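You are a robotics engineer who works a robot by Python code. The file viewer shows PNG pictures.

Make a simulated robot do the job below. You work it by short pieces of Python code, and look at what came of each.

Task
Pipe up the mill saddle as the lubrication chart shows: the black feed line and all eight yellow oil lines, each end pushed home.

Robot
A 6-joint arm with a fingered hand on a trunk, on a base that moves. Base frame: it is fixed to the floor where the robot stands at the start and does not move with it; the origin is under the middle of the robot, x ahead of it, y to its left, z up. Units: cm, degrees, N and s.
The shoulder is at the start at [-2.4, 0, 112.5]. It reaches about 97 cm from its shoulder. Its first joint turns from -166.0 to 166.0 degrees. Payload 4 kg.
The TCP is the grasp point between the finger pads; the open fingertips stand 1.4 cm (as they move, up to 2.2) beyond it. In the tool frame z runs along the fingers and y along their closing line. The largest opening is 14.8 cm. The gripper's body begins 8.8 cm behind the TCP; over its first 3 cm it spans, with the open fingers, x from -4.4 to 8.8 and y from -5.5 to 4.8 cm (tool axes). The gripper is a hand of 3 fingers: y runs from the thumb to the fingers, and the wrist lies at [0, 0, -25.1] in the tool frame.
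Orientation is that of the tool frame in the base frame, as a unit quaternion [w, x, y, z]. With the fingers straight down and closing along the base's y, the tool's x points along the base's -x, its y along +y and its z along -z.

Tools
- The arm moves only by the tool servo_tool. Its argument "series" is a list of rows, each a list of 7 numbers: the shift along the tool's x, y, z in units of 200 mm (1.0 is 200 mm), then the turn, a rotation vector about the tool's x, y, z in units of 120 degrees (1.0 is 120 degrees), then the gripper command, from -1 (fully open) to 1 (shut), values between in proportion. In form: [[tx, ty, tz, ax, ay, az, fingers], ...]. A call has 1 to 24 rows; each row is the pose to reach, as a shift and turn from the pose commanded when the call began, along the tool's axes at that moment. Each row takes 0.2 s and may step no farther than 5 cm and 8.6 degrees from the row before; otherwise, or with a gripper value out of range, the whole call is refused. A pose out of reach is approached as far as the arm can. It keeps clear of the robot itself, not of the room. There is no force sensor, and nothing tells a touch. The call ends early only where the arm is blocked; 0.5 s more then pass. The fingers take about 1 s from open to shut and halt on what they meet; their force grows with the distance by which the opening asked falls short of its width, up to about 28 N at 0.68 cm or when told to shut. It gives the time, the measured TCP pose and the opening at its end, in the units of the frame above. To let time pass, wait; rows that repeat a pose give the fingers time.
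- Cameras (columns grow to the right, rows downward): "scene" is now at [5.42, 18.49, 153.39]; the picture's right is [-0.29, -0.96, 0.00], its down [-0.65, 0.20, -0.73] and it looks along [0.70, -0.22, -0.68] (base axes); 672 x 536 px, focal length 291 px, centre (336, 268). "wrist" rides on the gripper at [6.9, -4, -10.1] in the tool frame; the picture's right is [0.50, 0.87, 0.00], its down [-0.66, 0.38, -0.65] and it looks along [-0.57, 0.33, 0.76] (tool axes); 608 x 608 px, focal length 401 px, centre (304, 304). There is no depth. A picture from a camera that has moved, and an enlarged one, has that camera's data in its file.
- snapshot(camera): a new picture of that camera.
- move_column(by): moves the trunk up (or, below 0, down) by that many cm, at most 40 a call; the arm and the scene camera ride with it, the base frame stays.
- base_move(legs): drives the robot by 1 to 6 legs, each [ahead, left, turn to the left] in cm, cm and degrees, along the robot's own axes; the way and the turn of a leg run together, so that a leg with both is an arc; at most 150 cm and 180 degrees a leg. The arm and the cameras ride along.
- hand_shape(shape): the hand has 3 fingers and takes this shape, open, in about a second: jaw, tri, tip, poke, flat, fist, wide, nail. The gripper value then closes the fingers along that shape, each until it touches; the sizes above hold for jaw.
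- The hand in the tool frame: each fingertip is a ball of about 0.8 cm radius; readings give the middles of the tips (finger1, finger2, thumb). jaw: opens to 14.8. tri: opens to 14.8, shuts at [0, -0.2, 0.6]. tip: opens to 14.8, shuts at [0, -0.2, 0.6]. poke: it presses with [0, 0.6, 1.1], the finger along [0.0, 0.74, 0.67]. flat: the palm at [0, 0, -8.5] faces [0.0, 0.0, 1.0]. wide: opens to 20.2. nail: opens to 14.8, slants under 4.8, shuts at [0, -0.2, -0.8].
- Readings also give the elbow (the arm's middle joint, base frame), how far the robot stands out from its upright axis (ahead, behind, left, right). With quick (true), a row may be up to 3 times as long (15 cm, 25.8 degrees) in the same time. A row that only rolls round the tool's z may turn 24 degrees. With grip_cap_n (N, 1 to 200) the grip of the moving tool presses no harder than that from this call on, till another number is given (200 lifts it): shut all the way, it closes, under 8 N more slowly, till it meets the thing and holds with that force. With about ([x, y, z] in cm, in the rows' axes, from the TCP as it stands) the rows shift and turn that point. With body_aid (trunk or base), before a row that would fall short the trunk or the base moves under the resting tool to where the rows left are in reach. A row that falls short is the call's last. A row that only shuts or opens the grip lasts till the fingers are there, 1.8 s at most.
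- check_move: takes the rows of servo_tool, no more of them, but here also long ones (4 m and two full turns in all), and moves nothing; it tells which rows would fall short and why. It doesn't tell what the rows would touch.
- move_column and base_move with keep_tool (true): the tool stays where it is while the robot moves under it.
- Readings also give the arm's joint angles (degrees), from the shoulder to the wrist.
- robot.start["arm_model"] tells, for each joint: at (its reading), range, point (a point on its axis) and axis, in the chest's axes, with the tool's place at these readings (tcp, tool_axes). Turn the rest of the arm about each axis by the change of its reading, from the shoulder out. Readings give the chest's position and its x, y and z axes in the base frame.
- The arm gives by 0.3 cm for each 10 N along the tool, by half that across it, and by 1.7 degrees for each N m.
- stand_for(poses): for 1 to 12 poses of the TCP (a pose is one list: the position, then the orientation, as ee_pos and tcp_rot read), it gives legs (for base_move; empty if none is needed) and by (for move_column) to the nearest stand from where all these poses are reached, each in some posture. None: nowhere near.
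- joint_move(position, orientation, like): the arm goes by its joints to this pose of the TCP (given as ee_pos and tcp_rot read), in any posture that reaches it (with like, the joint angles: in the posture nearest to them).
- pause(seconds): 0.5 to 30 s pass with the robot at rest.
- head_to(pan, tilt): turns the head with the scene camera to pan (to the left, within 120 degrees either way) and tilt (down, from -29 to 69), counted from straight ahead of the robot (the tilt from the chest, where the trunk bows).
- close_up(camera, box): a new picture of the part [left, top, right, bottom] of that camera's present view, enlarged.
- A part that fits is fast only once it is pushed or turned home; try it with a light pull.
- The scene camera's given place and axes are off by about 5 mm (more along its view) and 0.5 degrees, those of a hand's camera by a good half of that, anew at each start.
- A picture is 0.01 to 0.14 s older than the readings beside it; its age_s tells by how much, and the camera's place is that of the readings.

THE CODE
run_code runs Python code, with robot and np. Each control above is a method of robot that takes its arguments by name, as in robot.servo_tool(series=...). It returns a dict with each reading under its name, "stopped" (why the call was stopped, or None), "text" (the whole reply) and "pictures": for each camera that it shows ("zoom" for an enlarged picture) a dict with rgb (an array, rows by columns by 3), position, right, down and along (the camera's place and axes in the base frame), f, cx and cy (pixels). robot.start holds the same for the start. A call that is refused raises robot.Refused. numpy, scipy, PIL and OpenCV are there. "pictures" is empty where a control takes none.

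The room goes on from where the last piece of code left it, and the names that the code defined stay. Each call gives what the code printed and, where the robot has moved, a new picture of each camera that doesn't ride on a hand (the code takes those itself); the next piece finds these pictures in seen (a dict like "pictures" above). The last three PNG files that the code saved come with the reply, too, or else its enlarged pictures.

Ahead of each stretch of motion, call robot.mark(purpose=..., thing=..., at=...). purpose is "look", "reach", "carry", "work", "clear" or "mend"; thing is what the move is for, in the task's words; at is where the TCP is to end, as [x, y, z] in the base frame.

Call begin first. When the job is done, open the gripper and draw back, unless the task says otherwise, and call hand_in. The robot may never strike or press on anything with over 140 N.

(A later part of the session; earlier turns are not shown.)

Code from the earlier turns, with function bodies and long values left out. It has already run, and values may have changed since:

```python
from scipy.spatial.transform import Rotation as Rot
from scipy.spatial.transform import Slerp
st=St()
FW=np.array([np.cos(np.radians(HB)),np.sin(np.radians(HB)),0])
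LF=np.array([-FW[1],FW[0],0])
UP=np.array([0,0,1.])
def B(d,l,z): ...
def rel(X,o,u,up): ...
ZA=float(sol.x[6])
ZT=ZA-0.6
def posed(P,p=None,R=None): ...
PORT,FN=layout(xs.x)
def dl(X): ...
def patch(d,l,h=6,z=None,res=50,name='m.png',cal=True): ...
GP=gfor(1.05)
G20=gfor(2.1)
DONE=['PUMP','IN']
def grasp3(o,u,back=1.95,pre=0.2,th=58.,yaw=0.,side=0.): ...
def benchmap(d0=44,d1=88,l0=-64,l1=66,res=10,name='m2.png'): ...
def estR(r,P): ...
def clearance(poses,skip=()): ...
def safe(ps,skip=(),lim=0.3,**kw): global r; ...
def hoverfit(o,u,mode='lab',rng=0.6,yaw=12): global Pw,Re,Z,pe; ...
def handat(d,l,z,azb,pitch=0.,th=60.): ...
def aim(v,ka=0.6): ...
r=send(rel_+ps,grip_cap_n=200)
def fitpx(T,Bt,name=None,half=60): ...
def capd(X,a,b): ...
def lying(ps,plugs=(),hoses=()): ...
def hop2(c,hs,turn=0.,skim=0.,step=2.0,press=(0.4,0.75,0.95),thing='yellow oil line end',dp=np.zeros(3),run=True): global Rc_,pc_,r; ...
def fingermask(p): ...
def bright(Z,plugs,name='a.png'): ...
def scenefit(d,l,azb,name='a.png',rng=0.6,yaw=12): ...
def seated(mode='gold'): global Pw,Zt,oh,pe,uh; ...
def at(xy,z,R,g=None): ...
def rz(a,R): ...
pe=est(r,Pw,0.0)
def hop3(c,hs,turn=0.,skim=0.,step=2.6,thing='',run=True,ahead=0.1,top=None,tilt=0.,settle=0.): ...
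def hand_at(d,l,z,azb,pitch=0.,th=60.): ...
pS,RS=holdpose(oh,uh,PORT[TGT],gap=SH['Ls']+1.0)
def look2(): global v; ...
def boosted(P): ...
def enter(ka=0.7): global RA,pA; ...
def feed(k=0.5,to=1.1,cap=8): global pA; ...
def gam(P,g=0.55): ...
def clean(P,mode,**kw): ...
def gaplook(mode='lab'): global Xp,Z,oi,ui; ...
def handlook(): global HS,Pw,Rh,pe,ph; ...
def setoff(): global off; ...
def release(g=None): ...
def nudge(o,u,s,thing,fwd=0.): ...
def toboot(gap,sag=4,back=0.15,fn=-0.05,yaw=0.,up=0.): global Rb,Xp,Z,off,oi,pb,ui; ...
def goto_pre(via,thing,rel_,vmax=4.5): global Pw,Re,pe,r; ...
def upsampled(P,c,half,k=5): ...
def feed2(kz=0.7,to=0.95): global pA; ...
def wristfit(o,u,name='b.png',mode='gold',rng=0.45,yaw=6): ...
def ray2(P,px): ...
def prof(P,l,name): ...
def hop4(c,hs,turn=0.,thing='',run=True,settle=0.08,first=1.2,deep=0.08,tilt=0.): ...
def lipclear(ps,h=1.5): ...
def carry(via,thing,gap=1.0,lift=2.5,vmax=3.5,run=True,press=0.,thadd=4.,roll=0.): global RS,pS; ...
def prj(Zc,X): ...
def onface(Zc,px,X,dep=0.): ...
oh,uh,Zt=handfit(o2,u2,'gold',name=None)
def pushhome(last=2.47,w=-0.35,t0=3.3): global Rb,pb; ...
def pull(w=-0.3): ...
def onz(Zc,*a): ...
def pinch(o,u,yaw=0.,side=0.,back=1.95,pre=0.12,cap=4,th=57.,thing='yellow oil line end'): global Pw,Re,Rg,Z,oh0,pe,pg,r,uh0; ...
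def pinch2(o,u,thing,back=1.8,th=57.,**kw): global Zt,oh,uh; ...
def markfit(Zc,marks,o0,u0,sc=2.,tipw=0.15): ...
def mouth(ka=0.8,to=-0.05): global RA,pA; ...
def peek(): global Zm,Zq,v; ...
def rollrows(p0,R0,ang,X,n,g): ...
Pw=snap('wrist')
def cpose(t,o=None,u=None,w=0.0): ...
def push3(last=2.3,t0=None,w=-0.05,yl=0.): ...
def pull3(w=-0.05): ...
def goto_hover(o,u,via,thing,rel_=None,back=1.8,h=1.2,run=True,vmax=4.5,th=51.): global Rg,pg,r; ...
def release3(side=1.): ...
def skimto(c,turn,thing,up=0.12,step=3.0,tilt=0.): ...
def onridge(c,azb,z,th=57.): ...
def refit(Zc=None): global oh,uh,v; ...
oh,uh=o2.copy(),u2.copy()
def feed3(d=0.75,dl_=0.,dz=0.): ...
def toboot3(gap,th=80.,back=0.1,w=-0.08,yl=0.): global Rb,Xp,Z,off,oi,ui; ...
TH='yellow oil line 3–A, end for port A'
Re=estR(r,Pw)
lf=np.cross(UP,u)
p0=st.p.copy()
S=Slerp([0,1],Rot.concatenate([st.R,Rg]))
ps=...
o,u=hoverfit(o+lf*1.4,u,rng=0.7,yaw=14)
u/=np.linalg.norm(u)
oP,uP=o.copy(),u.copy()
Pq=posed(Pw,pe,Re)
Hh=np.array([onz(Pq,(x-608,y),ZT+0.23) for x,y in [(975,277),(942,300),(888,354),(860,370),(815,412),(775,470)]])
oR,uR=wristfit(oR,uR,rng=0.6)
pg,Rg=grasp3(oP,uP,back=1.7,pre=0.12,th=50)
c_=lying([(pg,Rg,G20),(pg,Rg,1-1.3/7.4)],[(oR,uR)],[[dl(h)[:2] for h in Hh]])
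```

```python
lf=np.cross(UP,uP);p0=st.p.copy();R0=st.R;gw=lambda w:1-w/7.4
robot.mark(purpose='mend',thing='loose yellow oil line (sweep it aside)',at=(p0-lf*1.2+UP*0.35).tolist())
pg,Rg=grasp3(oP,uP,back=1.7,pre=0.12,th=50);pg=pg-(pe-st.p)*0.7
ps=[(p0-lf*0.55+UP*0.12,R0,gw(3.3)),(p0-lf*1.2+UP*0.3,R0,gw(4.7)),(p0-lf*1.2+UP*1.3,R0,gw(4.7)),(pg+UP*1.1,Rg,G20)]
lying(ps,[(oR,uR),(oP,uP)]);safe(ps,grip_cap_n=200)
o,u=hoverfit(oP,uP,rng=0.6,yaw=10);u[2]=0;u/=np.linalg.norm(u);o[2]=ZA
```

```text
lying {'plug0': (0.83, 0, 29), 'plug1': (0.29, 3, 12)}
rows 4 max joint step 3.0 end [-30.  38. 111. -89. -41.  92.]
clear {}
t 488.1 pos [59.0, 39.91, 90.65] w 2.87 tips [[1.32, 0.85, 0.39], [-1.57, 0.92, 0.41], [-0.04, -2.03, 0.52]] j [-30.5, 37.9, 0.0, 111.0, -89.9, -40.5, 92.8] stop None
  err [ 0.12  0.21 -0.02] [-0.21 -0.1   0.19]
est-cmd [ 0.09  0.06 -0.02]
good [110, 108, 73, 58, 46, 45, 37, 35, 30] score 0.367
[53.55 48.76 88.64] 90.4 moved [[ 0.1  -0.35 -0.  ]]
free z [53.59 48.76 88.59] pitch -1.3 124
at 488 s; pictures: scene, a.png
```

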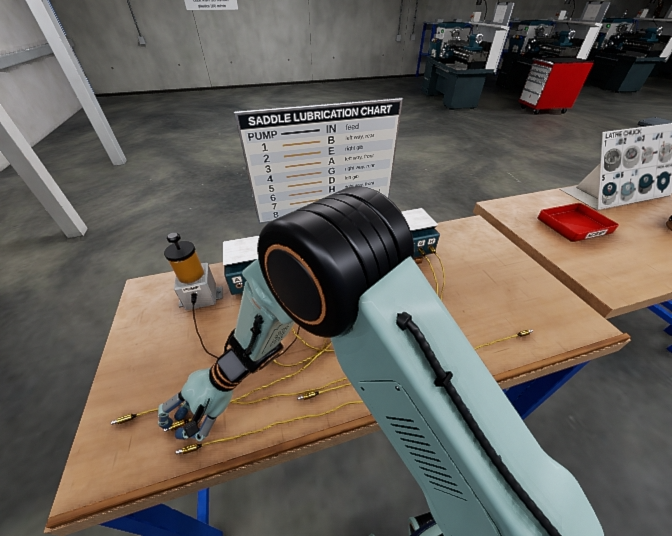

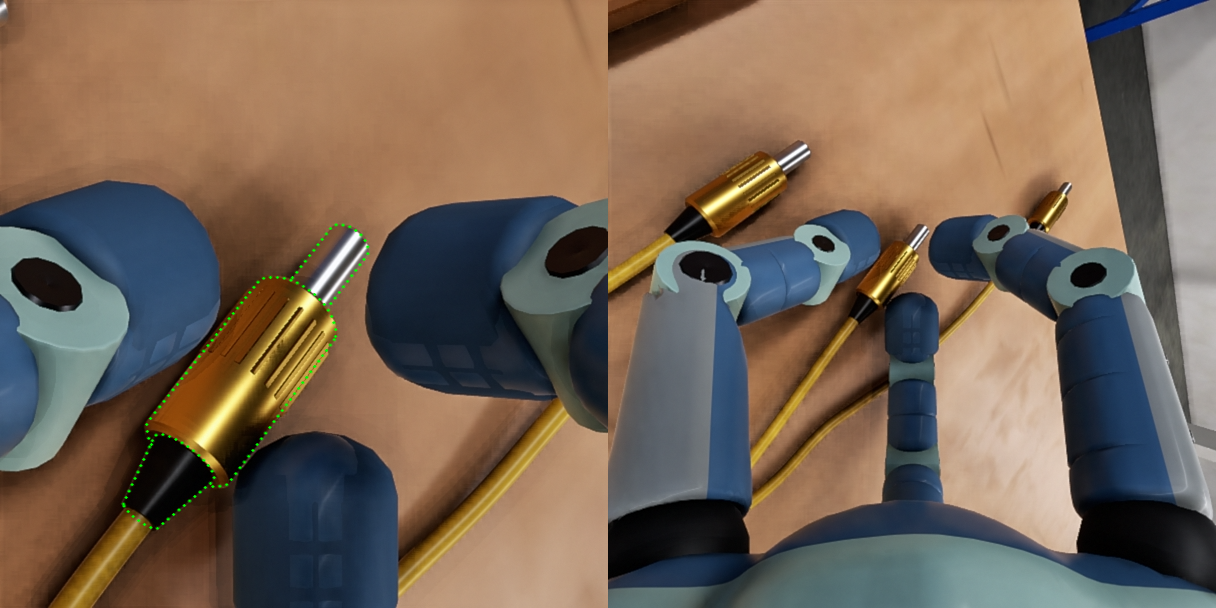

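```python
oP,uP=o.copy(),u.copy();Pq=posed(Pw,pe,Re)
Hh=np.array([onz(Pq,(x-608,y),ZT+0.23) for x,y in [(992,286),(965,316),(938,346),(885,387),(850,411),(815,440),(760,497)]]);print(rel(Hh,o,u,UP).round(2).tolist())
for th in(51,48,46):
  for bk in(1.7,1.4):
    pg,Rg=grasp3(oP,uP,back=bk,pre=0.12,th=th);print(th,bk,end=' ');c_=lying([(pg,Rg,G20),(pg,Rg,1-1.3/7.4)],[(oR,uR)],[[dl(h)[:2] for h in Hh]])
```

```text
[[3.06, -5.49, -0.37], [0.72, -5.05, -0.37], [-1.38, -4.65, -0.37], [-4.4, -3.42, -0.37], [-6.0, -2.64, -0.37], [-7.55, -2.09, -0.37], [-9.95, -1.62, -0.37]]
51 1.7 lying {'plug0': (1.14, 0, 30), 'hose0': (0.13, 0, 17)}
51 1.4 lying {'plug0': (1.05, 0, 30), 'hose0': (0.15, 0, 17)}
48 1.7 lying {'plug0': (1.21, 0, 30), 'hose0': (0.27, 0, 17)}
48 1.4 lying {'plug0': (1.12, 0, 30), 'hose0': (0.3, 0, 17)}
46 1.7 lying {'plug0': (1.26, 0, 30), 'hose0': (0.35, 0, 15)}
46 1.4 lying {'plug0': (1.18, 0, 30), 'hose0': (0.39, 0, 17)}
at 488 s; pictures: none, as the robot has not moved
```

```python
pinch2(oP,uP,TH,back=1.65,pre=0.12,th=48)
```

```text
rows 5 max joint step 3.4 end [-31.  39. 109. -93. -39.  95.]
clear {}
t 489.9 pos [59.37, 39.75, 89.6] w 1.32 tips [[0.73, 0.44, 0.26], [-1.14, 0.96, 0.54], [-0.04, -1.24, 0.47]] j [-30.7, 39.2, 0.0, 108.7, -93.5, -39.5, 96.0] stop None
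  err [ 0.02 -0.08 -0.04] [0.08 0.24 0.27]
lag [ 0.04 -0.09  0.08] tips [[-0.94, -0.03, 1.43], [-1.63, -1.43, 0.13], [-1.75, 1.07, 0.23]] half 1.25 R1 0.78 swivel 0.16
s0 0.20 th,yaw,back,w,s [49.36 -1.8   1.81  0.28  0.21] {'good': 82, 'spigot': 28, 'of': 97} [82, 73, 68, 64, 44, 31]
tips rel plug [[-0.96, 0.18, 1.52], [-1.66, -1.24, 0.24], [-1.7, 1.27, 0.27]]
width 1.32
at 490 s; pictures: scene, a.png
```

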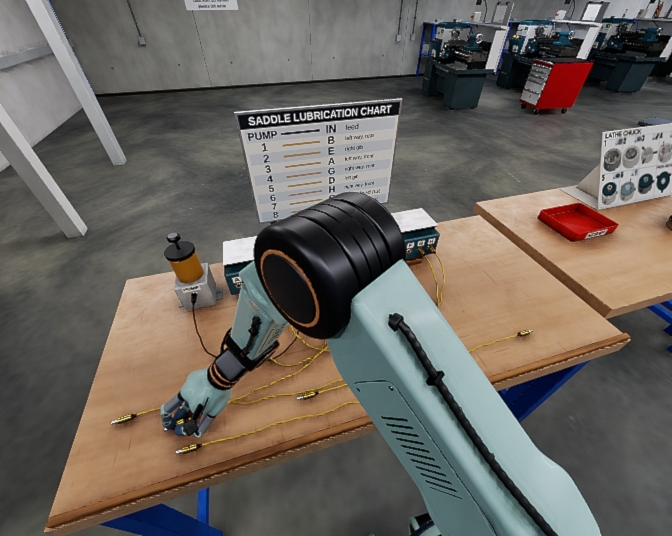

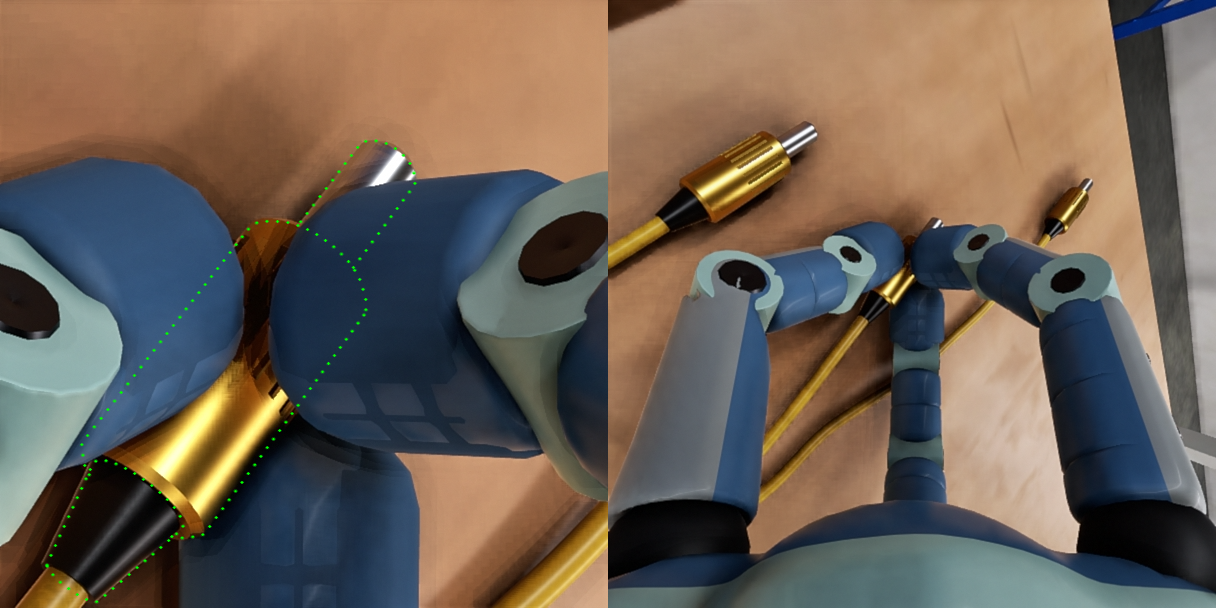

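```python
hop4(oR-uR*1.3,1.2,turn=5,thing=TH,tilt=-8,settle=0.0,deep=0.22)
```

```text
[[0.0, 1.36], [0.92, 2.16], [4.35, 2.6], [6.15, 2.6], [6.15, 2.05], [6.15, 1.6], [6.15, 1.13]]
rows 7 max joint step 8.9 end [-28.  39. 119. -86. -50.  79.]
clear {}
t 491.8 pos [53.47, 37.91, 90.14] w 1.31 tips [[1.13, 0.59, 0.45], [-1.24, 0.8, 0.69], [0.1, -1.26, 0.54]] j [-27.9, 38.3, 0.0, 118.9, -85.8, -49.7, 78.8] stop None
  err [ 0.   -0.02  0.08] [ 0.03 -0.43  0.05]
lag [ 0.08 -0.05  0.16]
s0 0.15 th,yaw,back,w,s [62.32 -2.18  2.   -0.54  0.13] {'good': 101, 'spigot': 25, 'of': 118} [101, 101, 79, 78, 73, 40]
tips rel plug [[-1.02, 0.19, 1.19], [-1.9, -1.24, -0.58], [-1.92, 1.18, -0.55]]
width 1.31
at 492 s; pictures: scene, a.png
```

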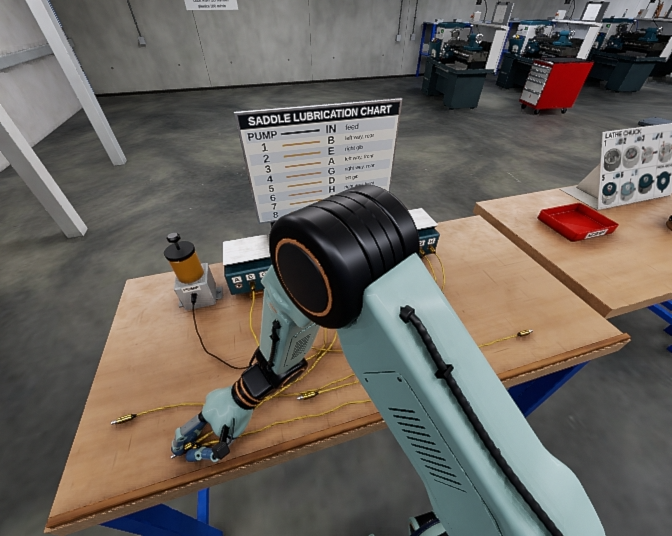

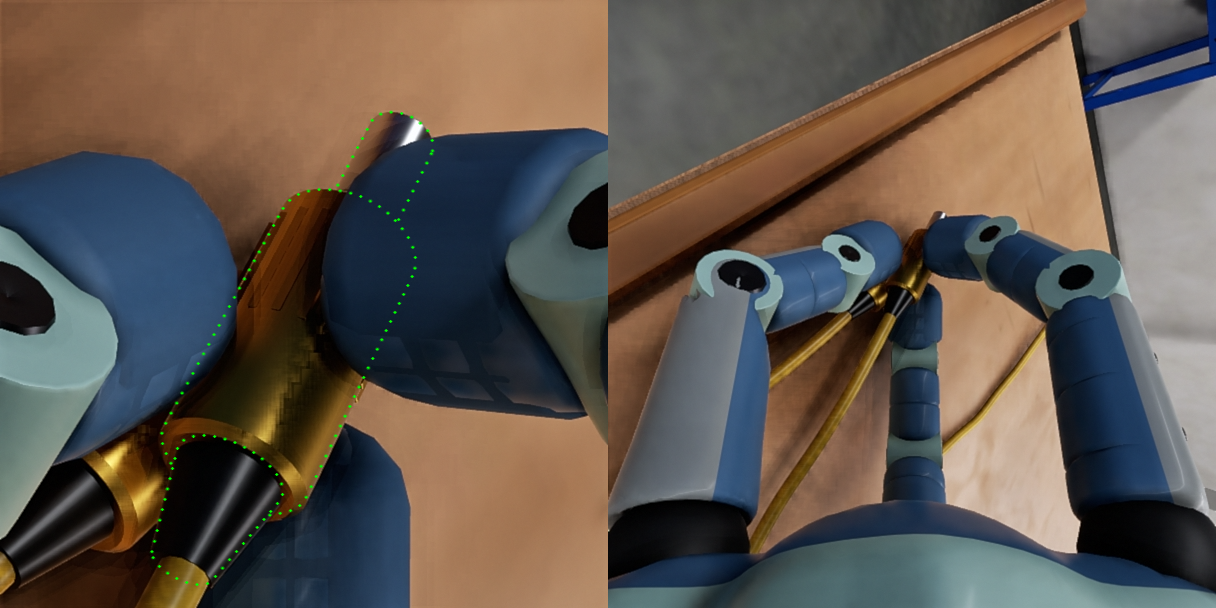

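```python
TGT='A'
via=[handat(57,43,97.5,72),handat(69,36,98,26)]
ps=carry(via,TH,run=False,roll=14,thadd=8)
clearance([(pS+FN*1.6,RS,GP)])
carry(via,TH,roll=14,thadd=8);refit();bright(Zt,[(oh,uh)])
```

```text
[[-28.0, 38.0, 119.0, -86.0, -50.0, 79.0], [-27.0, 31.0, 123.0, -76.0, -47.0, 81.0], [-28.0, 26.0, 127.0, -52.0, -43.0, 76.0], [-30.0, 25.0, 128.0, -21.0, -40.0, 64.0], [-33.0, 27.0, 124.0, 12.0, -38.0, 50.0], [-34.0, 36.0, 117.0, 29.0, -49.0, 53.0], [-33.0, 44.0, 105.0, 39.0, -51.0, 55.0]] 11.5
rows 19 max joint step 11.5 end [-32.  45. 103.  38. -50.  55.]
True
clear {'plugB': (1.91, 18, 13), 'saddle': (2.68, 18, 0)}
clear {'saddle': (1.08, 0, 0), 'plugB': (1.19, 0, 15)}
[[-28.0, 38.0, 119.0, -86.0, -50.0, 79.0], [-27.0, 31.0, 123.0, -76.0, -47.0, 81.0], [-28.0, 26.0, 127.0, -52.0, -43.0, 76.0], [-30.0, 25.0, 128.0, -21.0, -40.0, 64.0], [-33.0, 27.0, 124.0, 12.0, -38.0, 50.0], [-34.0, 36.0, 117.0, 29.0, -49.0, 53.0], [-33.0, 44.0, 105.0, 39.0, -51.0, 55.0]] 11.5
rows 19 max joint step 11.5 end [-32.  45. 103.  38. -50.  55.]
clear {'plugB': (1.91, 18, 13), 'saddle': (2.68, 18, 0)}
t 496.1 pos [83.98, 21.69, 93.93] w 1.23 tips [[0.91, 0.57, 0.37], [-1.06, 0.86, 0.51], [0.1, -1.26, 0.54]] j [-32.1, 45.6, 0.0, 103.0, 38.3, -50.4, 54.9] stop None
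  err [-0.21 -0.1  -0.25] [-0.26 -0.08  0.14]
[('A', np.float64(1.01))]
dp [-0.11 -0.1  -0.1 ] dr [ 0.    0.03 -0.03] res [-0.0, 0.1]
s0 0.07 th,yaw,back,w,s [74.48 -0.44  1.77 -0.5   0.04] {'good': 79, 'spigot': 15, 'of': 82} [79, 77, 74, 51, 45, 26]
tip: depth -1.41 left -0.11 up -0.56 yaw -0.4 pitch -5.8
lag [-0.21 -0.19 -0.23] width 1.23
[75.    0.06  1.65 -0.58 -0.04] {'good': 76, 'spigot': 12, 'of': 79}
tip: depth -1.51 left -0.07 up -0.48 yaw -0.7 pitch -6.4
at 496 s; pictures: scene, a.png
```

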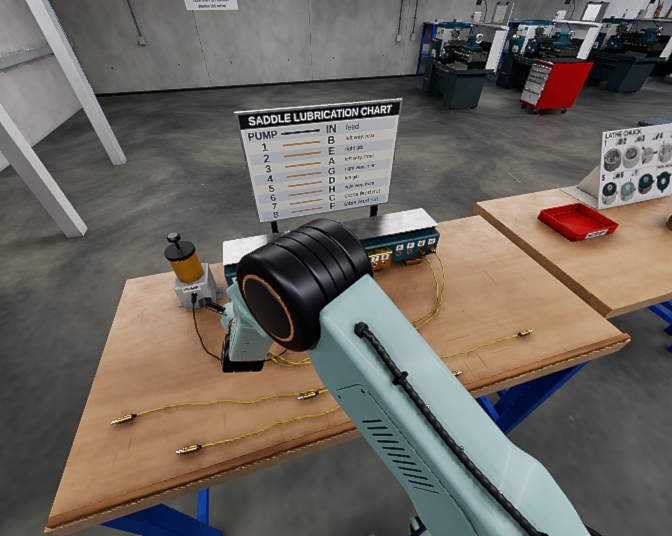

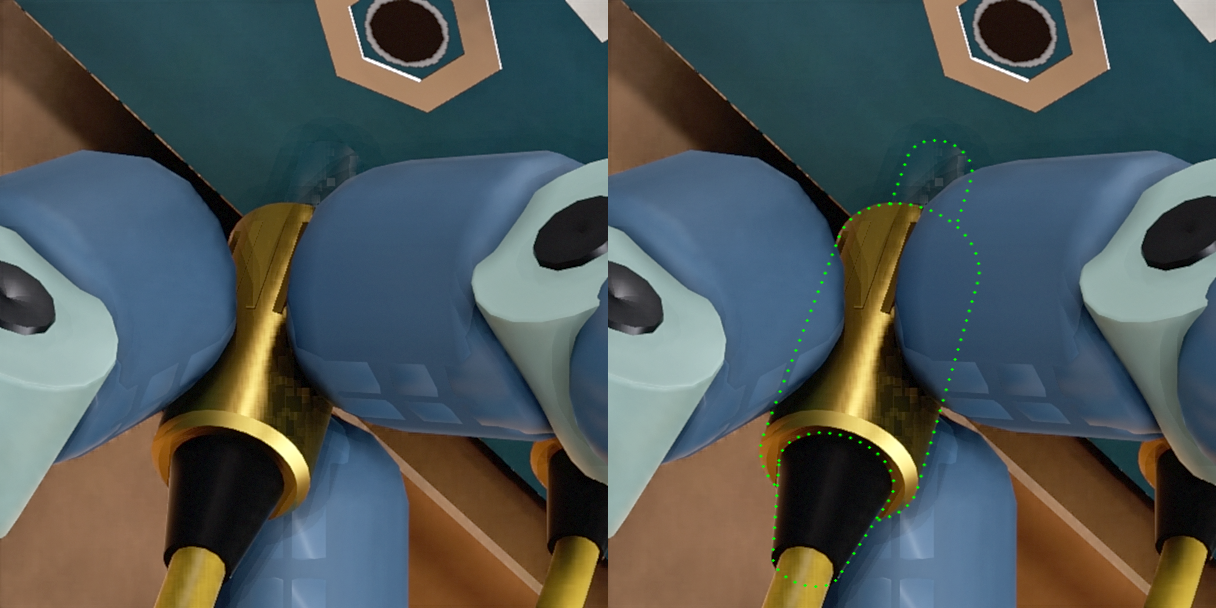

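```python
mouth(0.9,to=0.0)
```

```text
rows 2 max joint step 6.2 end [-31.  49. 101.  34. -56.  58.]
clear {'saddle': (1.3, 1, 0), 'plugB': (1.18, 1, 15)}
t 497.0 pos [85.56, 21.65, 94.21] w 1.23 tips [[0.91, 0.57, 0.37], [-1.06, 0.86, 0.51], [0.1, -1.26, 0.54]] j [-31.3, 48.7, 0.0, 100.8, 33.9, -56.0, 57.5] stop None
  err [-0.1   0.01 -0.13] [-0.07  0.09  0.18]
dp [-0.13 -0.12 -0.  ] dr [-0.    0.   -0.09] res [0.0, 0.1]
['C'] lag [-0.2  -0.09 -0.12] width 1.23
tip: depth 0.01 left 0.09 up 0.11 yaw -0.1 pitch -0.6
bore px [[337. 145.]] tip px [[340. 128.]]
at 497 s; pictures: scene, a.png
```

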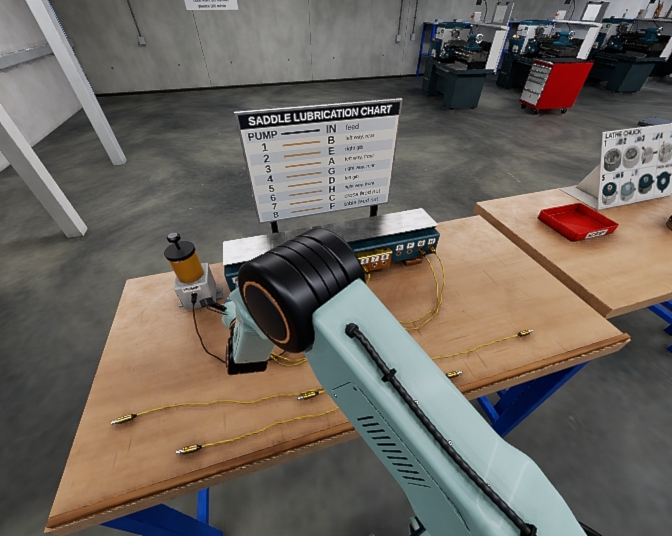

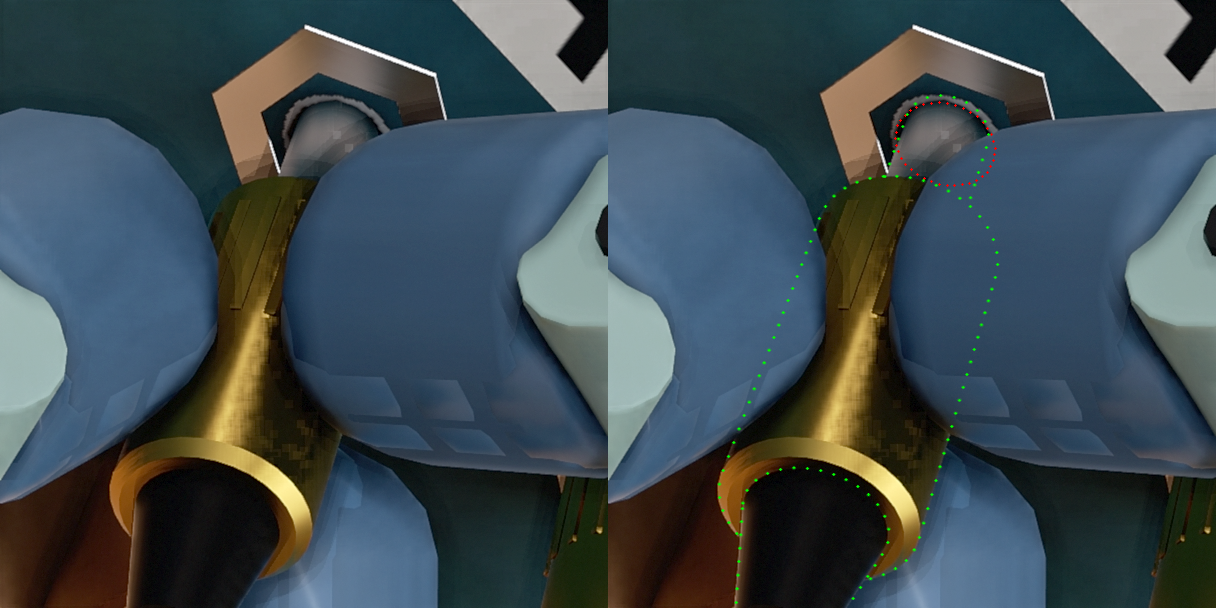

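```python
feed3(0.8,dl_=-0.05,dz=-0.05)
```

```text
rows 4 max joint step 0.5 end [-31.  49.  99.  34. -55.  57.]
clear {'saddle': (0.55, 3, 0), 'plugB': (0.87, 3, 15), 'table': (2.55, 3, 0)}
t 498.3 pos [86.35, 21.43, 94.11] w 1.08 tips [[0.76, 0.38, 0.41], [-1.21, 0.74, 0.47], [0.01, -1.27, 0.59]] j [-30.9, 49.2, 0.0, 99.4, 33.9, -55.0, 57.0] stop None
  err [-0.09 -0.06 -0.18] [-0.1   0.07  0.02]
dp [0. 0. 0.] dr [0. 0. 0.] res []
[] lag [-0.15 -0.04 -0.11] width 1.08
gap 0.46 sag -2.0 yaw -2.9 {'n': 166, 'good': 37, 'rms': 0.005433829822231461} 0.23
tips [[-1.24, -0.2, 0.98], [-1.43, -1.06, -0.73], [-1.63, 1.05, -0.23]]
at 498 s; pictures: scene, a.png
```

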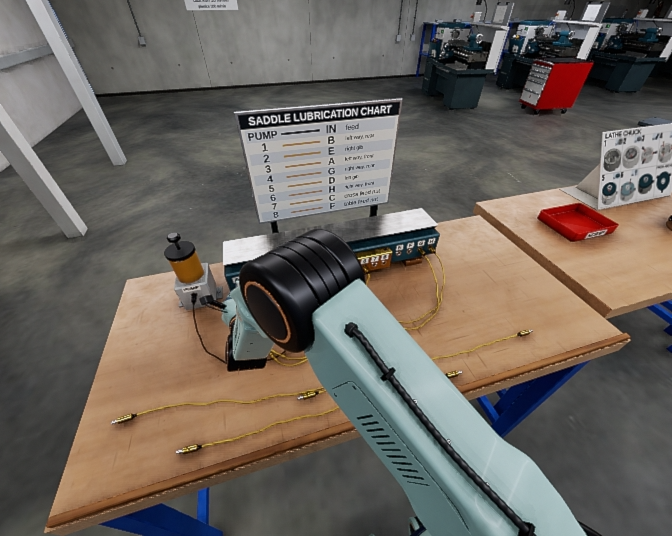

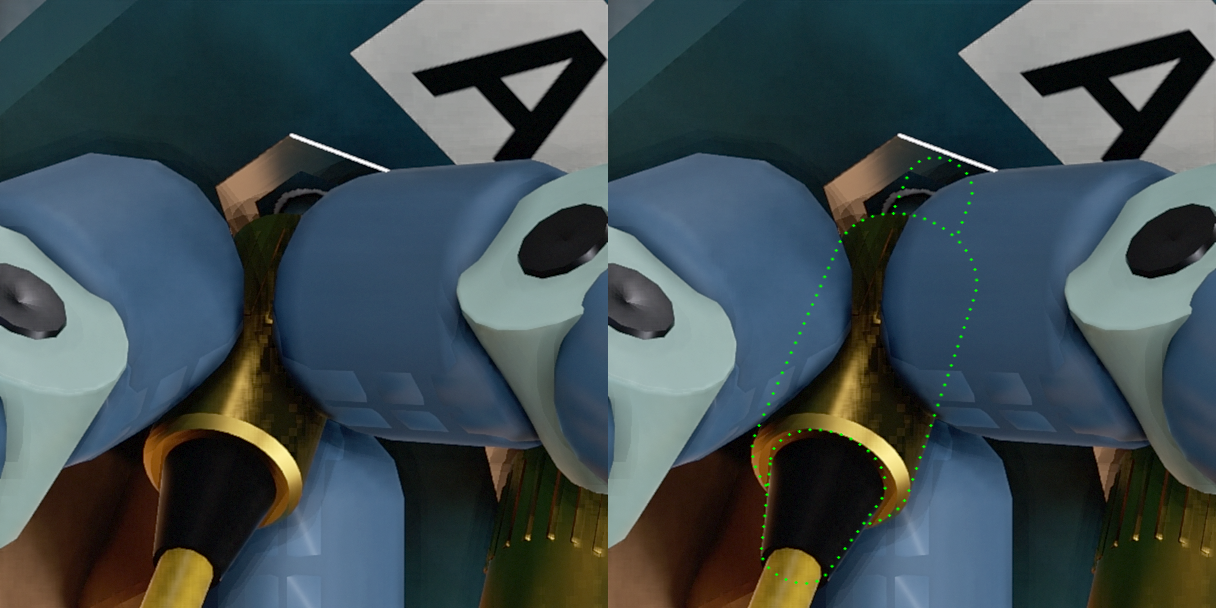

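```python
toboot3(0.6,w=0.0)
```

```text
rows 3 max joint step 5.5 end [-33.  51. 102.  34. -65.  60.]
clear {'saddle': (0.5, 0, 0), 'table': (2.5, 0, 0), 'plugB': (0.82, 0, 15)}
t 499.5 pos [84.25, 21.81, 94.01] w 2.02 tips [[1.48, 0.88, 0.63], [-1.59, 0.89, 0.59], [-0.09, -1.73, 0.63]] j [-32.8, 51.4, 0.0, 102.1, 34.3, -65.5, 59.2] stop None
  err [0.08 0.08 0.  ] [-0.18 -0.13  0.02]
dp [-0.08 -0.09 -0.  ] dr [-0.    0.   -0.06] res [0.0, 0.0]
['C'] lag [ 0.   -0.06  0.01] width 2.02
gap 0.65 sag -2.6 yaw -1.8 {'n': 155, 'good': 92, 'rms': 0.0068332983426431125} 0.53
[[-3.6, -0.48, 1.67], [-4.0, -1.34, -1.23], [-4.07, 1.68, -0.43]] [[-3.95 -0.03  0.08]]
at 499 s; pictures: scene, a.png
```

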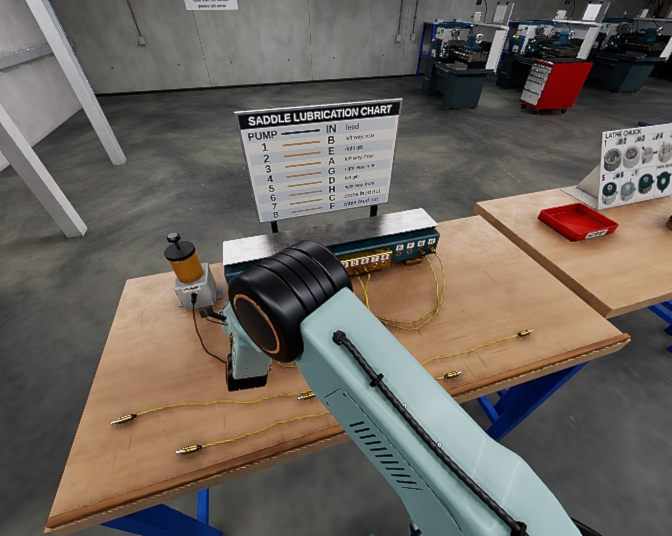

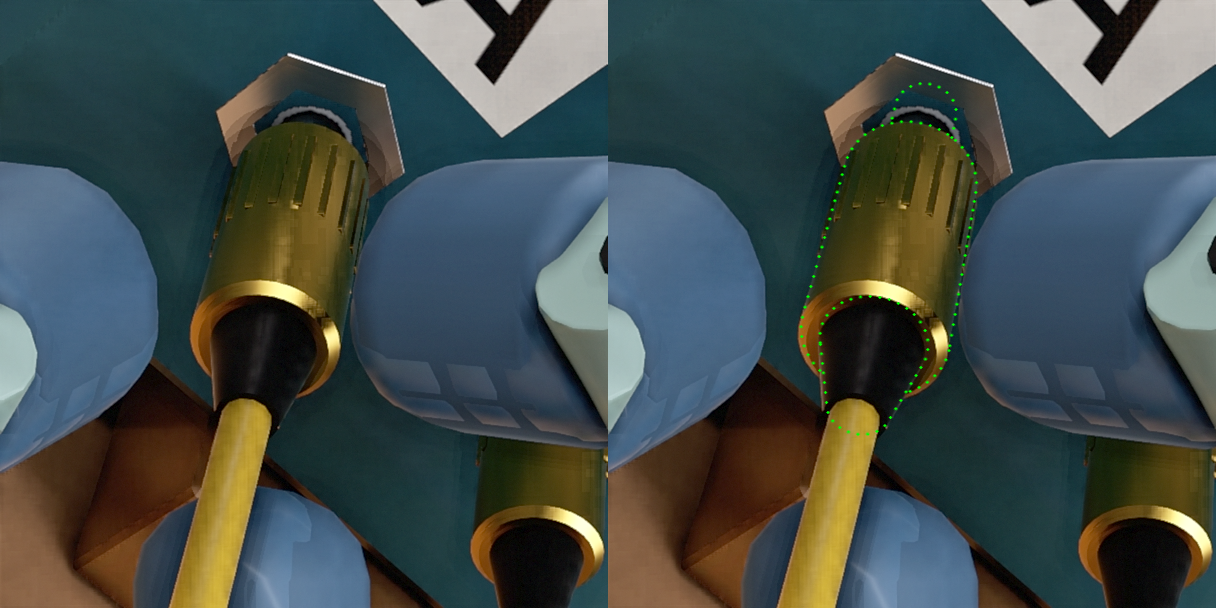

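```python
push3(1.85,w=0.0,yl=0.04)
```

```text
rows 9 max joint step 0.7 end [-31.  52.  99.  33. -63.  59.]
clear {'plugB': (1.17, 8, 15), 'saddle': (0.85, 8, 0), 'table': (2.85, 8, 0)}
t 501.7 pos [85.31, 21.59, 93.94] w 1.0 tips [[0.68, 0.41, 0.3], [-0.8, 0.4, 0.3], [-0.02, -0.89, 0.4]] j [-32.0, 52.3, 0.0, 99.6, 33.8, -64.1, 58.5] stop None
  err [-0.94  0.11  0.01] [-0.27 -0.3  -0.03]
dp [0. 0. 0.] dr [0. 0. 0.] res []
[] lag [-0.95 -0.06  0.1 ] tips [[-2.86, -0.27, 0.85], [-3.12, -0.6, -0.55], [-3.0, 0.82, -0.15]]
at 502 s; pictures: scene, a.png
```

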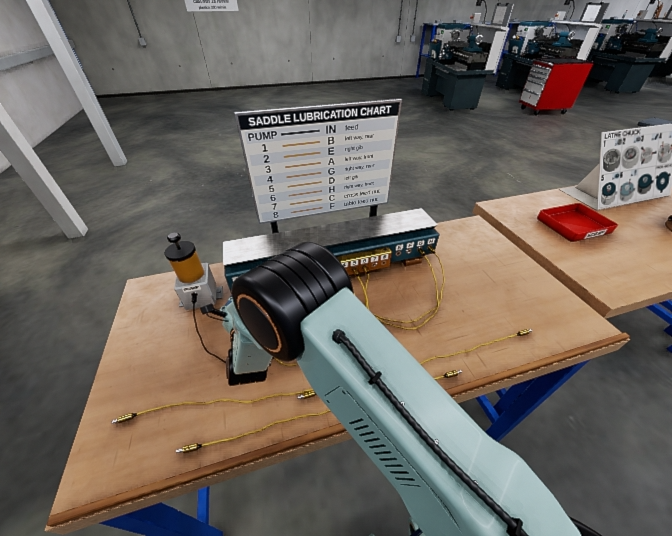

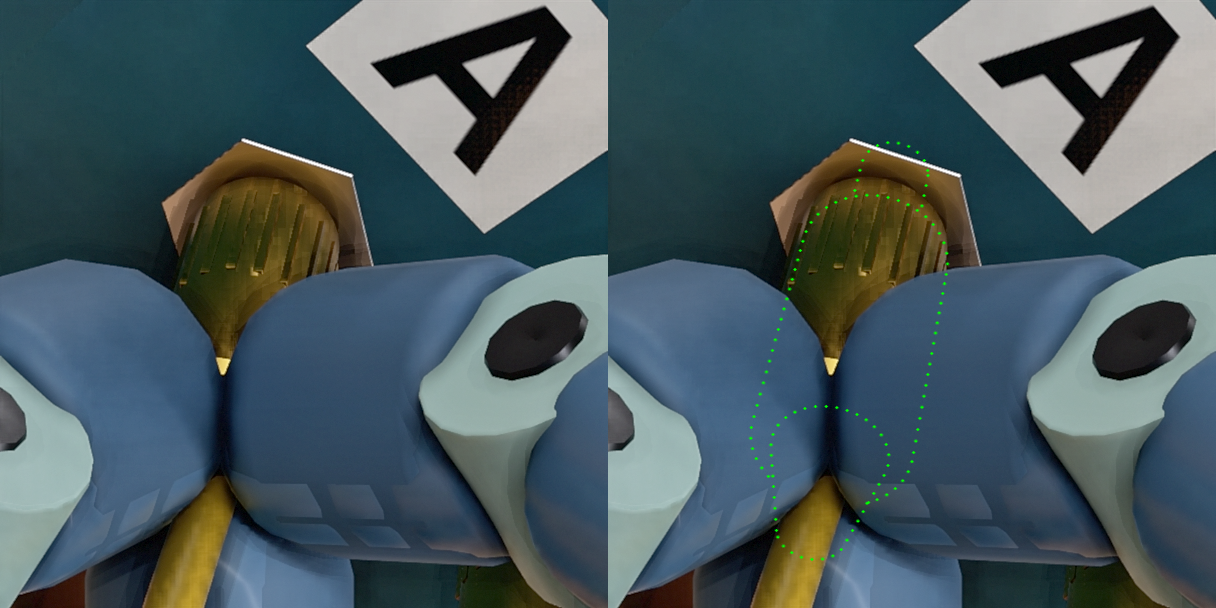

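```python
pull3(w=0.0);benchmap(42,88,-50,72,res=10)
```

```text
rows 3 max joint step 0.7 end [-33.  52. 101.  34. -65.  59.]
clear {'saddle': (2.1, 0, 0), 'plugB': (1.6, 0, 14)}
t 502.8 pos [84.75, 21.57, 93.95] w 0.7 tips [[0.62, 0.52, 0.53], [-0.65, 0.36, 0.31], [-0.07, -0.96, 0.53]] j [-32.5, 51.8, 0.0, 101.4, 34.1, -65.3, 59.2] stop None
  err [ 0.38 -0.15  0.02] [-0.35 -0.14 -0.13]
dp [0. 0. 0.] dr [0. 0. 0.] res []
[] lag [ 0.35 -0.11  0.05] tips [[-3.29, -0.23, 0.8], [-3.63, -0.68, -0.5], [-3.52, 0.84, -0.3]]
at 503 s; pictures: scene, a.png, m2.png
```

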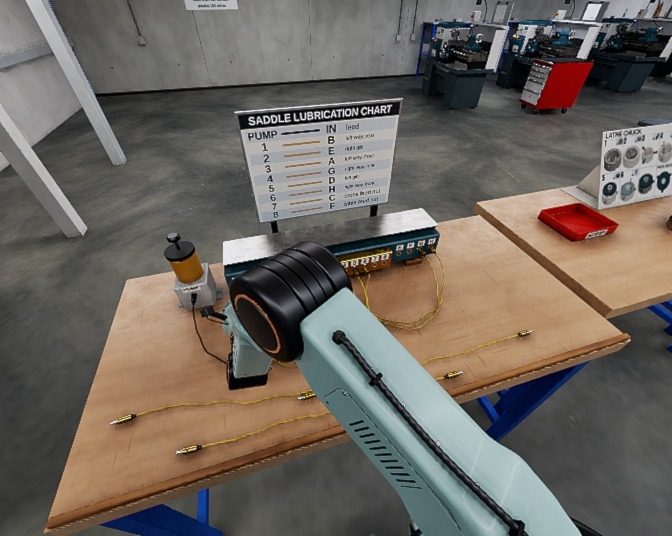

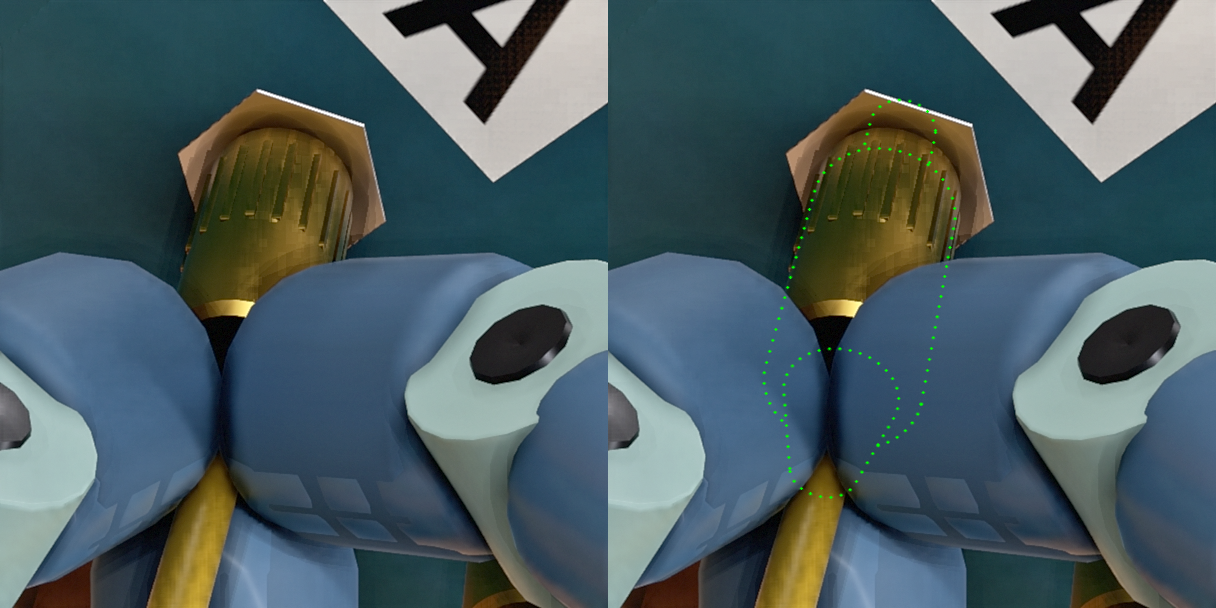

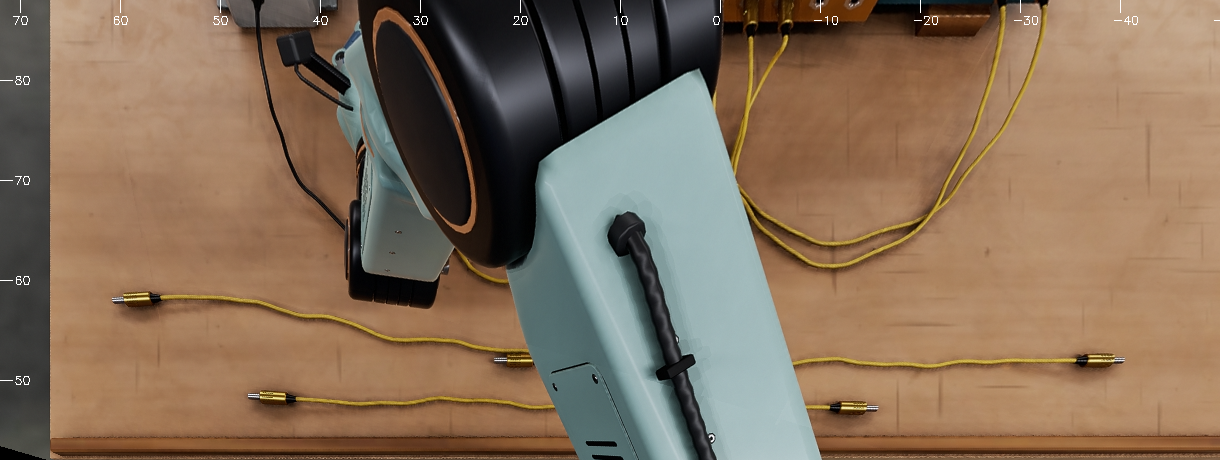

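```python
DONE.append('A')
o,u,Zs=scenefit(58.1,59.5,93,name=None)
oR,uR,Zs=scenefit(48.3,45.8,89,name='b.png')
TH='yellow oil line 7–C, end for port C'
via=[handat(70,42,101,45,th=60),handat(61,52,97,84,th=52)]
goto_hover(o+FW*0.12+LF*0.1,u,via,TH,release3(0.3),back=1.65,th=50)
o,u=hoverfit(o+FW*0.12+LF*0.1,u);u[2]=0;u/=np.linalg.norm(u);o[2]=ZA
```

```text
good [84, 84, 83, 83, 52, 37, 36, 32, 25] score 0.714
[57.89 59.24 88.64] az bench 93.5
good [103, 66, 61, 53, 32, 31, 31, 27, 26] score 0.729
[48.23 45.79 88.64] az bench 86.3
[[-32.0, 52.0, 101.0, 34.0, -65.0, 59.0], [-35.0, 45.0, 107.0, 37.0, -65.0, 58.0], [-35.0, 37.0, 115.0, 28.0, -58.0, 56.0], [-32.0, 30.0, 118.0, 5.0, -43.0, 57.0], [-30.0, 27.0, 114.0, -31.0, -28.0, 74.0], [-32.0, 32.0, 107.0, -72.0, -30.0, 100.0], [-37.0, 42.0, 93.0, -99.0, -36.0, 116.0]] 14.2
rows 20 max joint step 14.2 end [-38.  47.  90. -97. -36. 112.]
clear {'plugA': (2.75, 0, 12)}
t 507.9 pos [64.96, 49.61, 90.75] w 2.02 tips [[1.58, 0.94, 0.63], [-1.64, 0.96, 0.58], [0.01, -1.81, 0.56]] j [-37.6, 46.9, 0.0, 89.9, -97.5, -35.7, 112.7] stop None
  err [-0.1  -0.16 -0.08] [-0.1   0.03  0.12]
est-cmd [ 0.02 -0.16 -0.06]
good [89, 49, 46, 42, 41, 34, 33, 28, 24] score 0.415
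[58.05 59.31 88.64] 85.8 moved [[-0.03 -0.04 -0.  ]]
free z [58.12 59.37 88.52] pitch -0.3 98
at 508 s; pictures: scene, b.png, a.png
```

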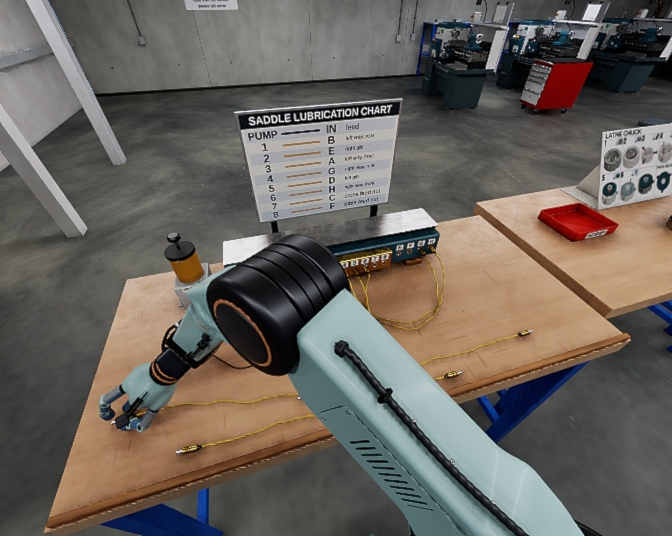

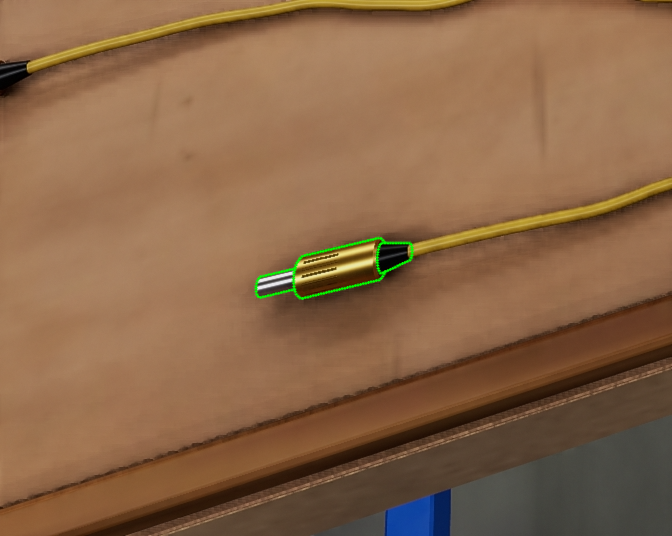

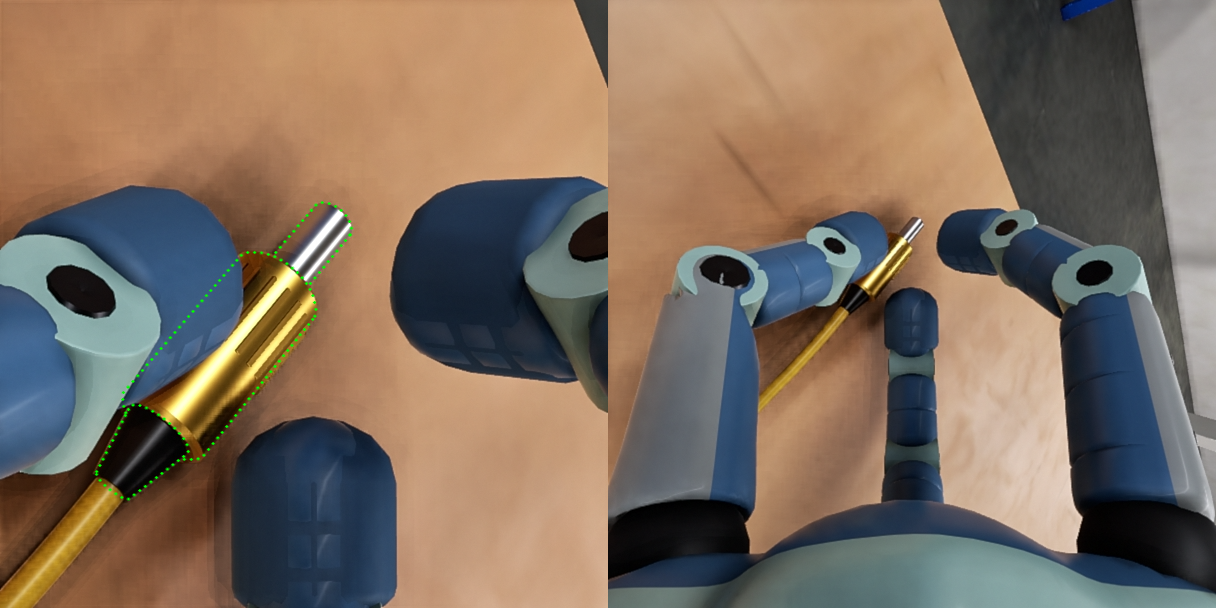

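```python
pinch2(o,u,TH,back=1.65,pre=0.14,th=50)
```

```text
rows 5 max joint step 1.5 end [-38.  48.  89. -96. -35. 111.]
clear {}
t 509.6 pos [65.02, 49.77, 89.57] w 1.35 tips [[0.8, 0.58, 0.37], [-1.22, 0.86, 0.53], [-0.01, -1.17, 0.44]] j [-37.8, 48.1, 0.0, 89.7, -95.5, -35.3, 110.9] stop None
  err [-0.13 -0.13 -0.08] [0.08 0.03 0.03]
lag [-0.14 -0.16  0.03] tips [[-0.85, 0.06, 1.48], [-1.65, -1.3, 0.18], [-1.74, 1.2, 0.18]] half 1.25 R1 0.87 swivel 0.17
s0 0.21 th,yaw,back,w,s [51.15 -0.49  1.8   0.26  0.22] {'good': 88, 'spigot': 26, 'of': 100} [88, 88, 74, 72, 72, 34]
tips rel plug [[-0.93, 0.13, 1.6], [-1.72, -1.24, 0.29], [-1.78, 1.26, 0.27]]
width 1.35
at 510 s; pictures: scene, a.png
```

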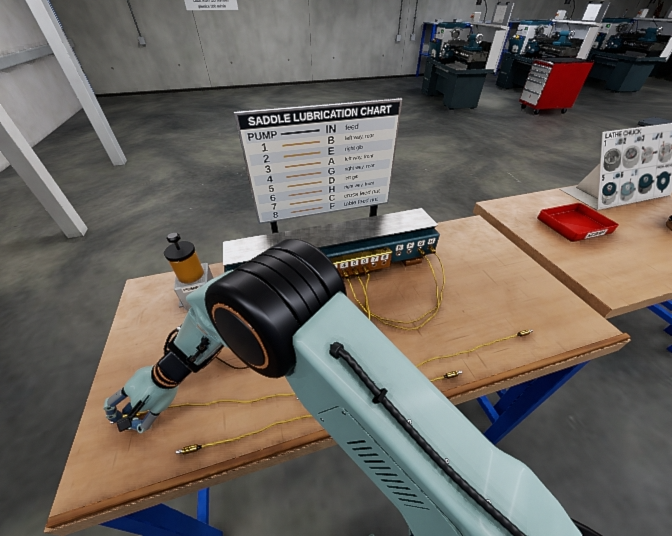

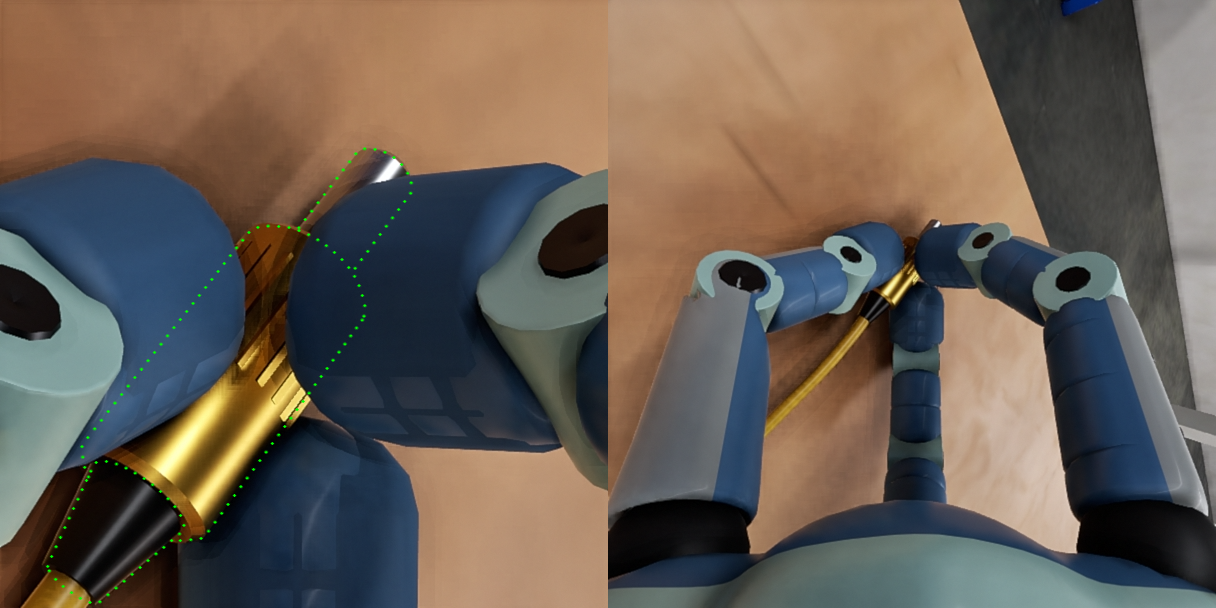

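```python
skimto(B(53.4,49.0,ZA),9,TH);Re=estR(r,Pw)
oR,uR=wristfit(oR+FW*0.08+LF*0.15,uR,rng=0.5)
```

```text
rows 5 max joint step 4.2 end [-32.  42. 104. -98. -43.  97.]
clear {}
t 511.0 pos [59.0, 41.8, 89.65] w 1.29 tips [[0.8, 0.58, 0.37], [-1.1, 0.92, 0.5], [0.02, -1.12, 0.54]] j [-31.7, 41.6, 0.0, 104.7, -97.0, -42.7, 96.8] stop None
  err [-0.05  0.07 -0.03] [ 0.12 -0.13  0.14]
lag [0.04 0.11 0.  ]
s0 0.26 th,yaw,back,w,s [51.39 -1.53  1.81  0.17  0.26] {'good': 83, 'spigot': 24, 'of': 90} [83, 73, 72, 57, 57, 22]
tips rel plug [[-1.0, 0.26, 1.47], [-1.72, -1.2, 0.29], [-1.66, 1.21, 0.24]]
half 1.2 width 1.29 plug [53.32 50.85 88.6 ] 94.6
good [107, 94, 81, 74, 44, 33, 26, 23, 16] score 0.353
[48.31 45.9  88.64] 86.1
at 511 s; pictures: scene, a.png, b.png
```

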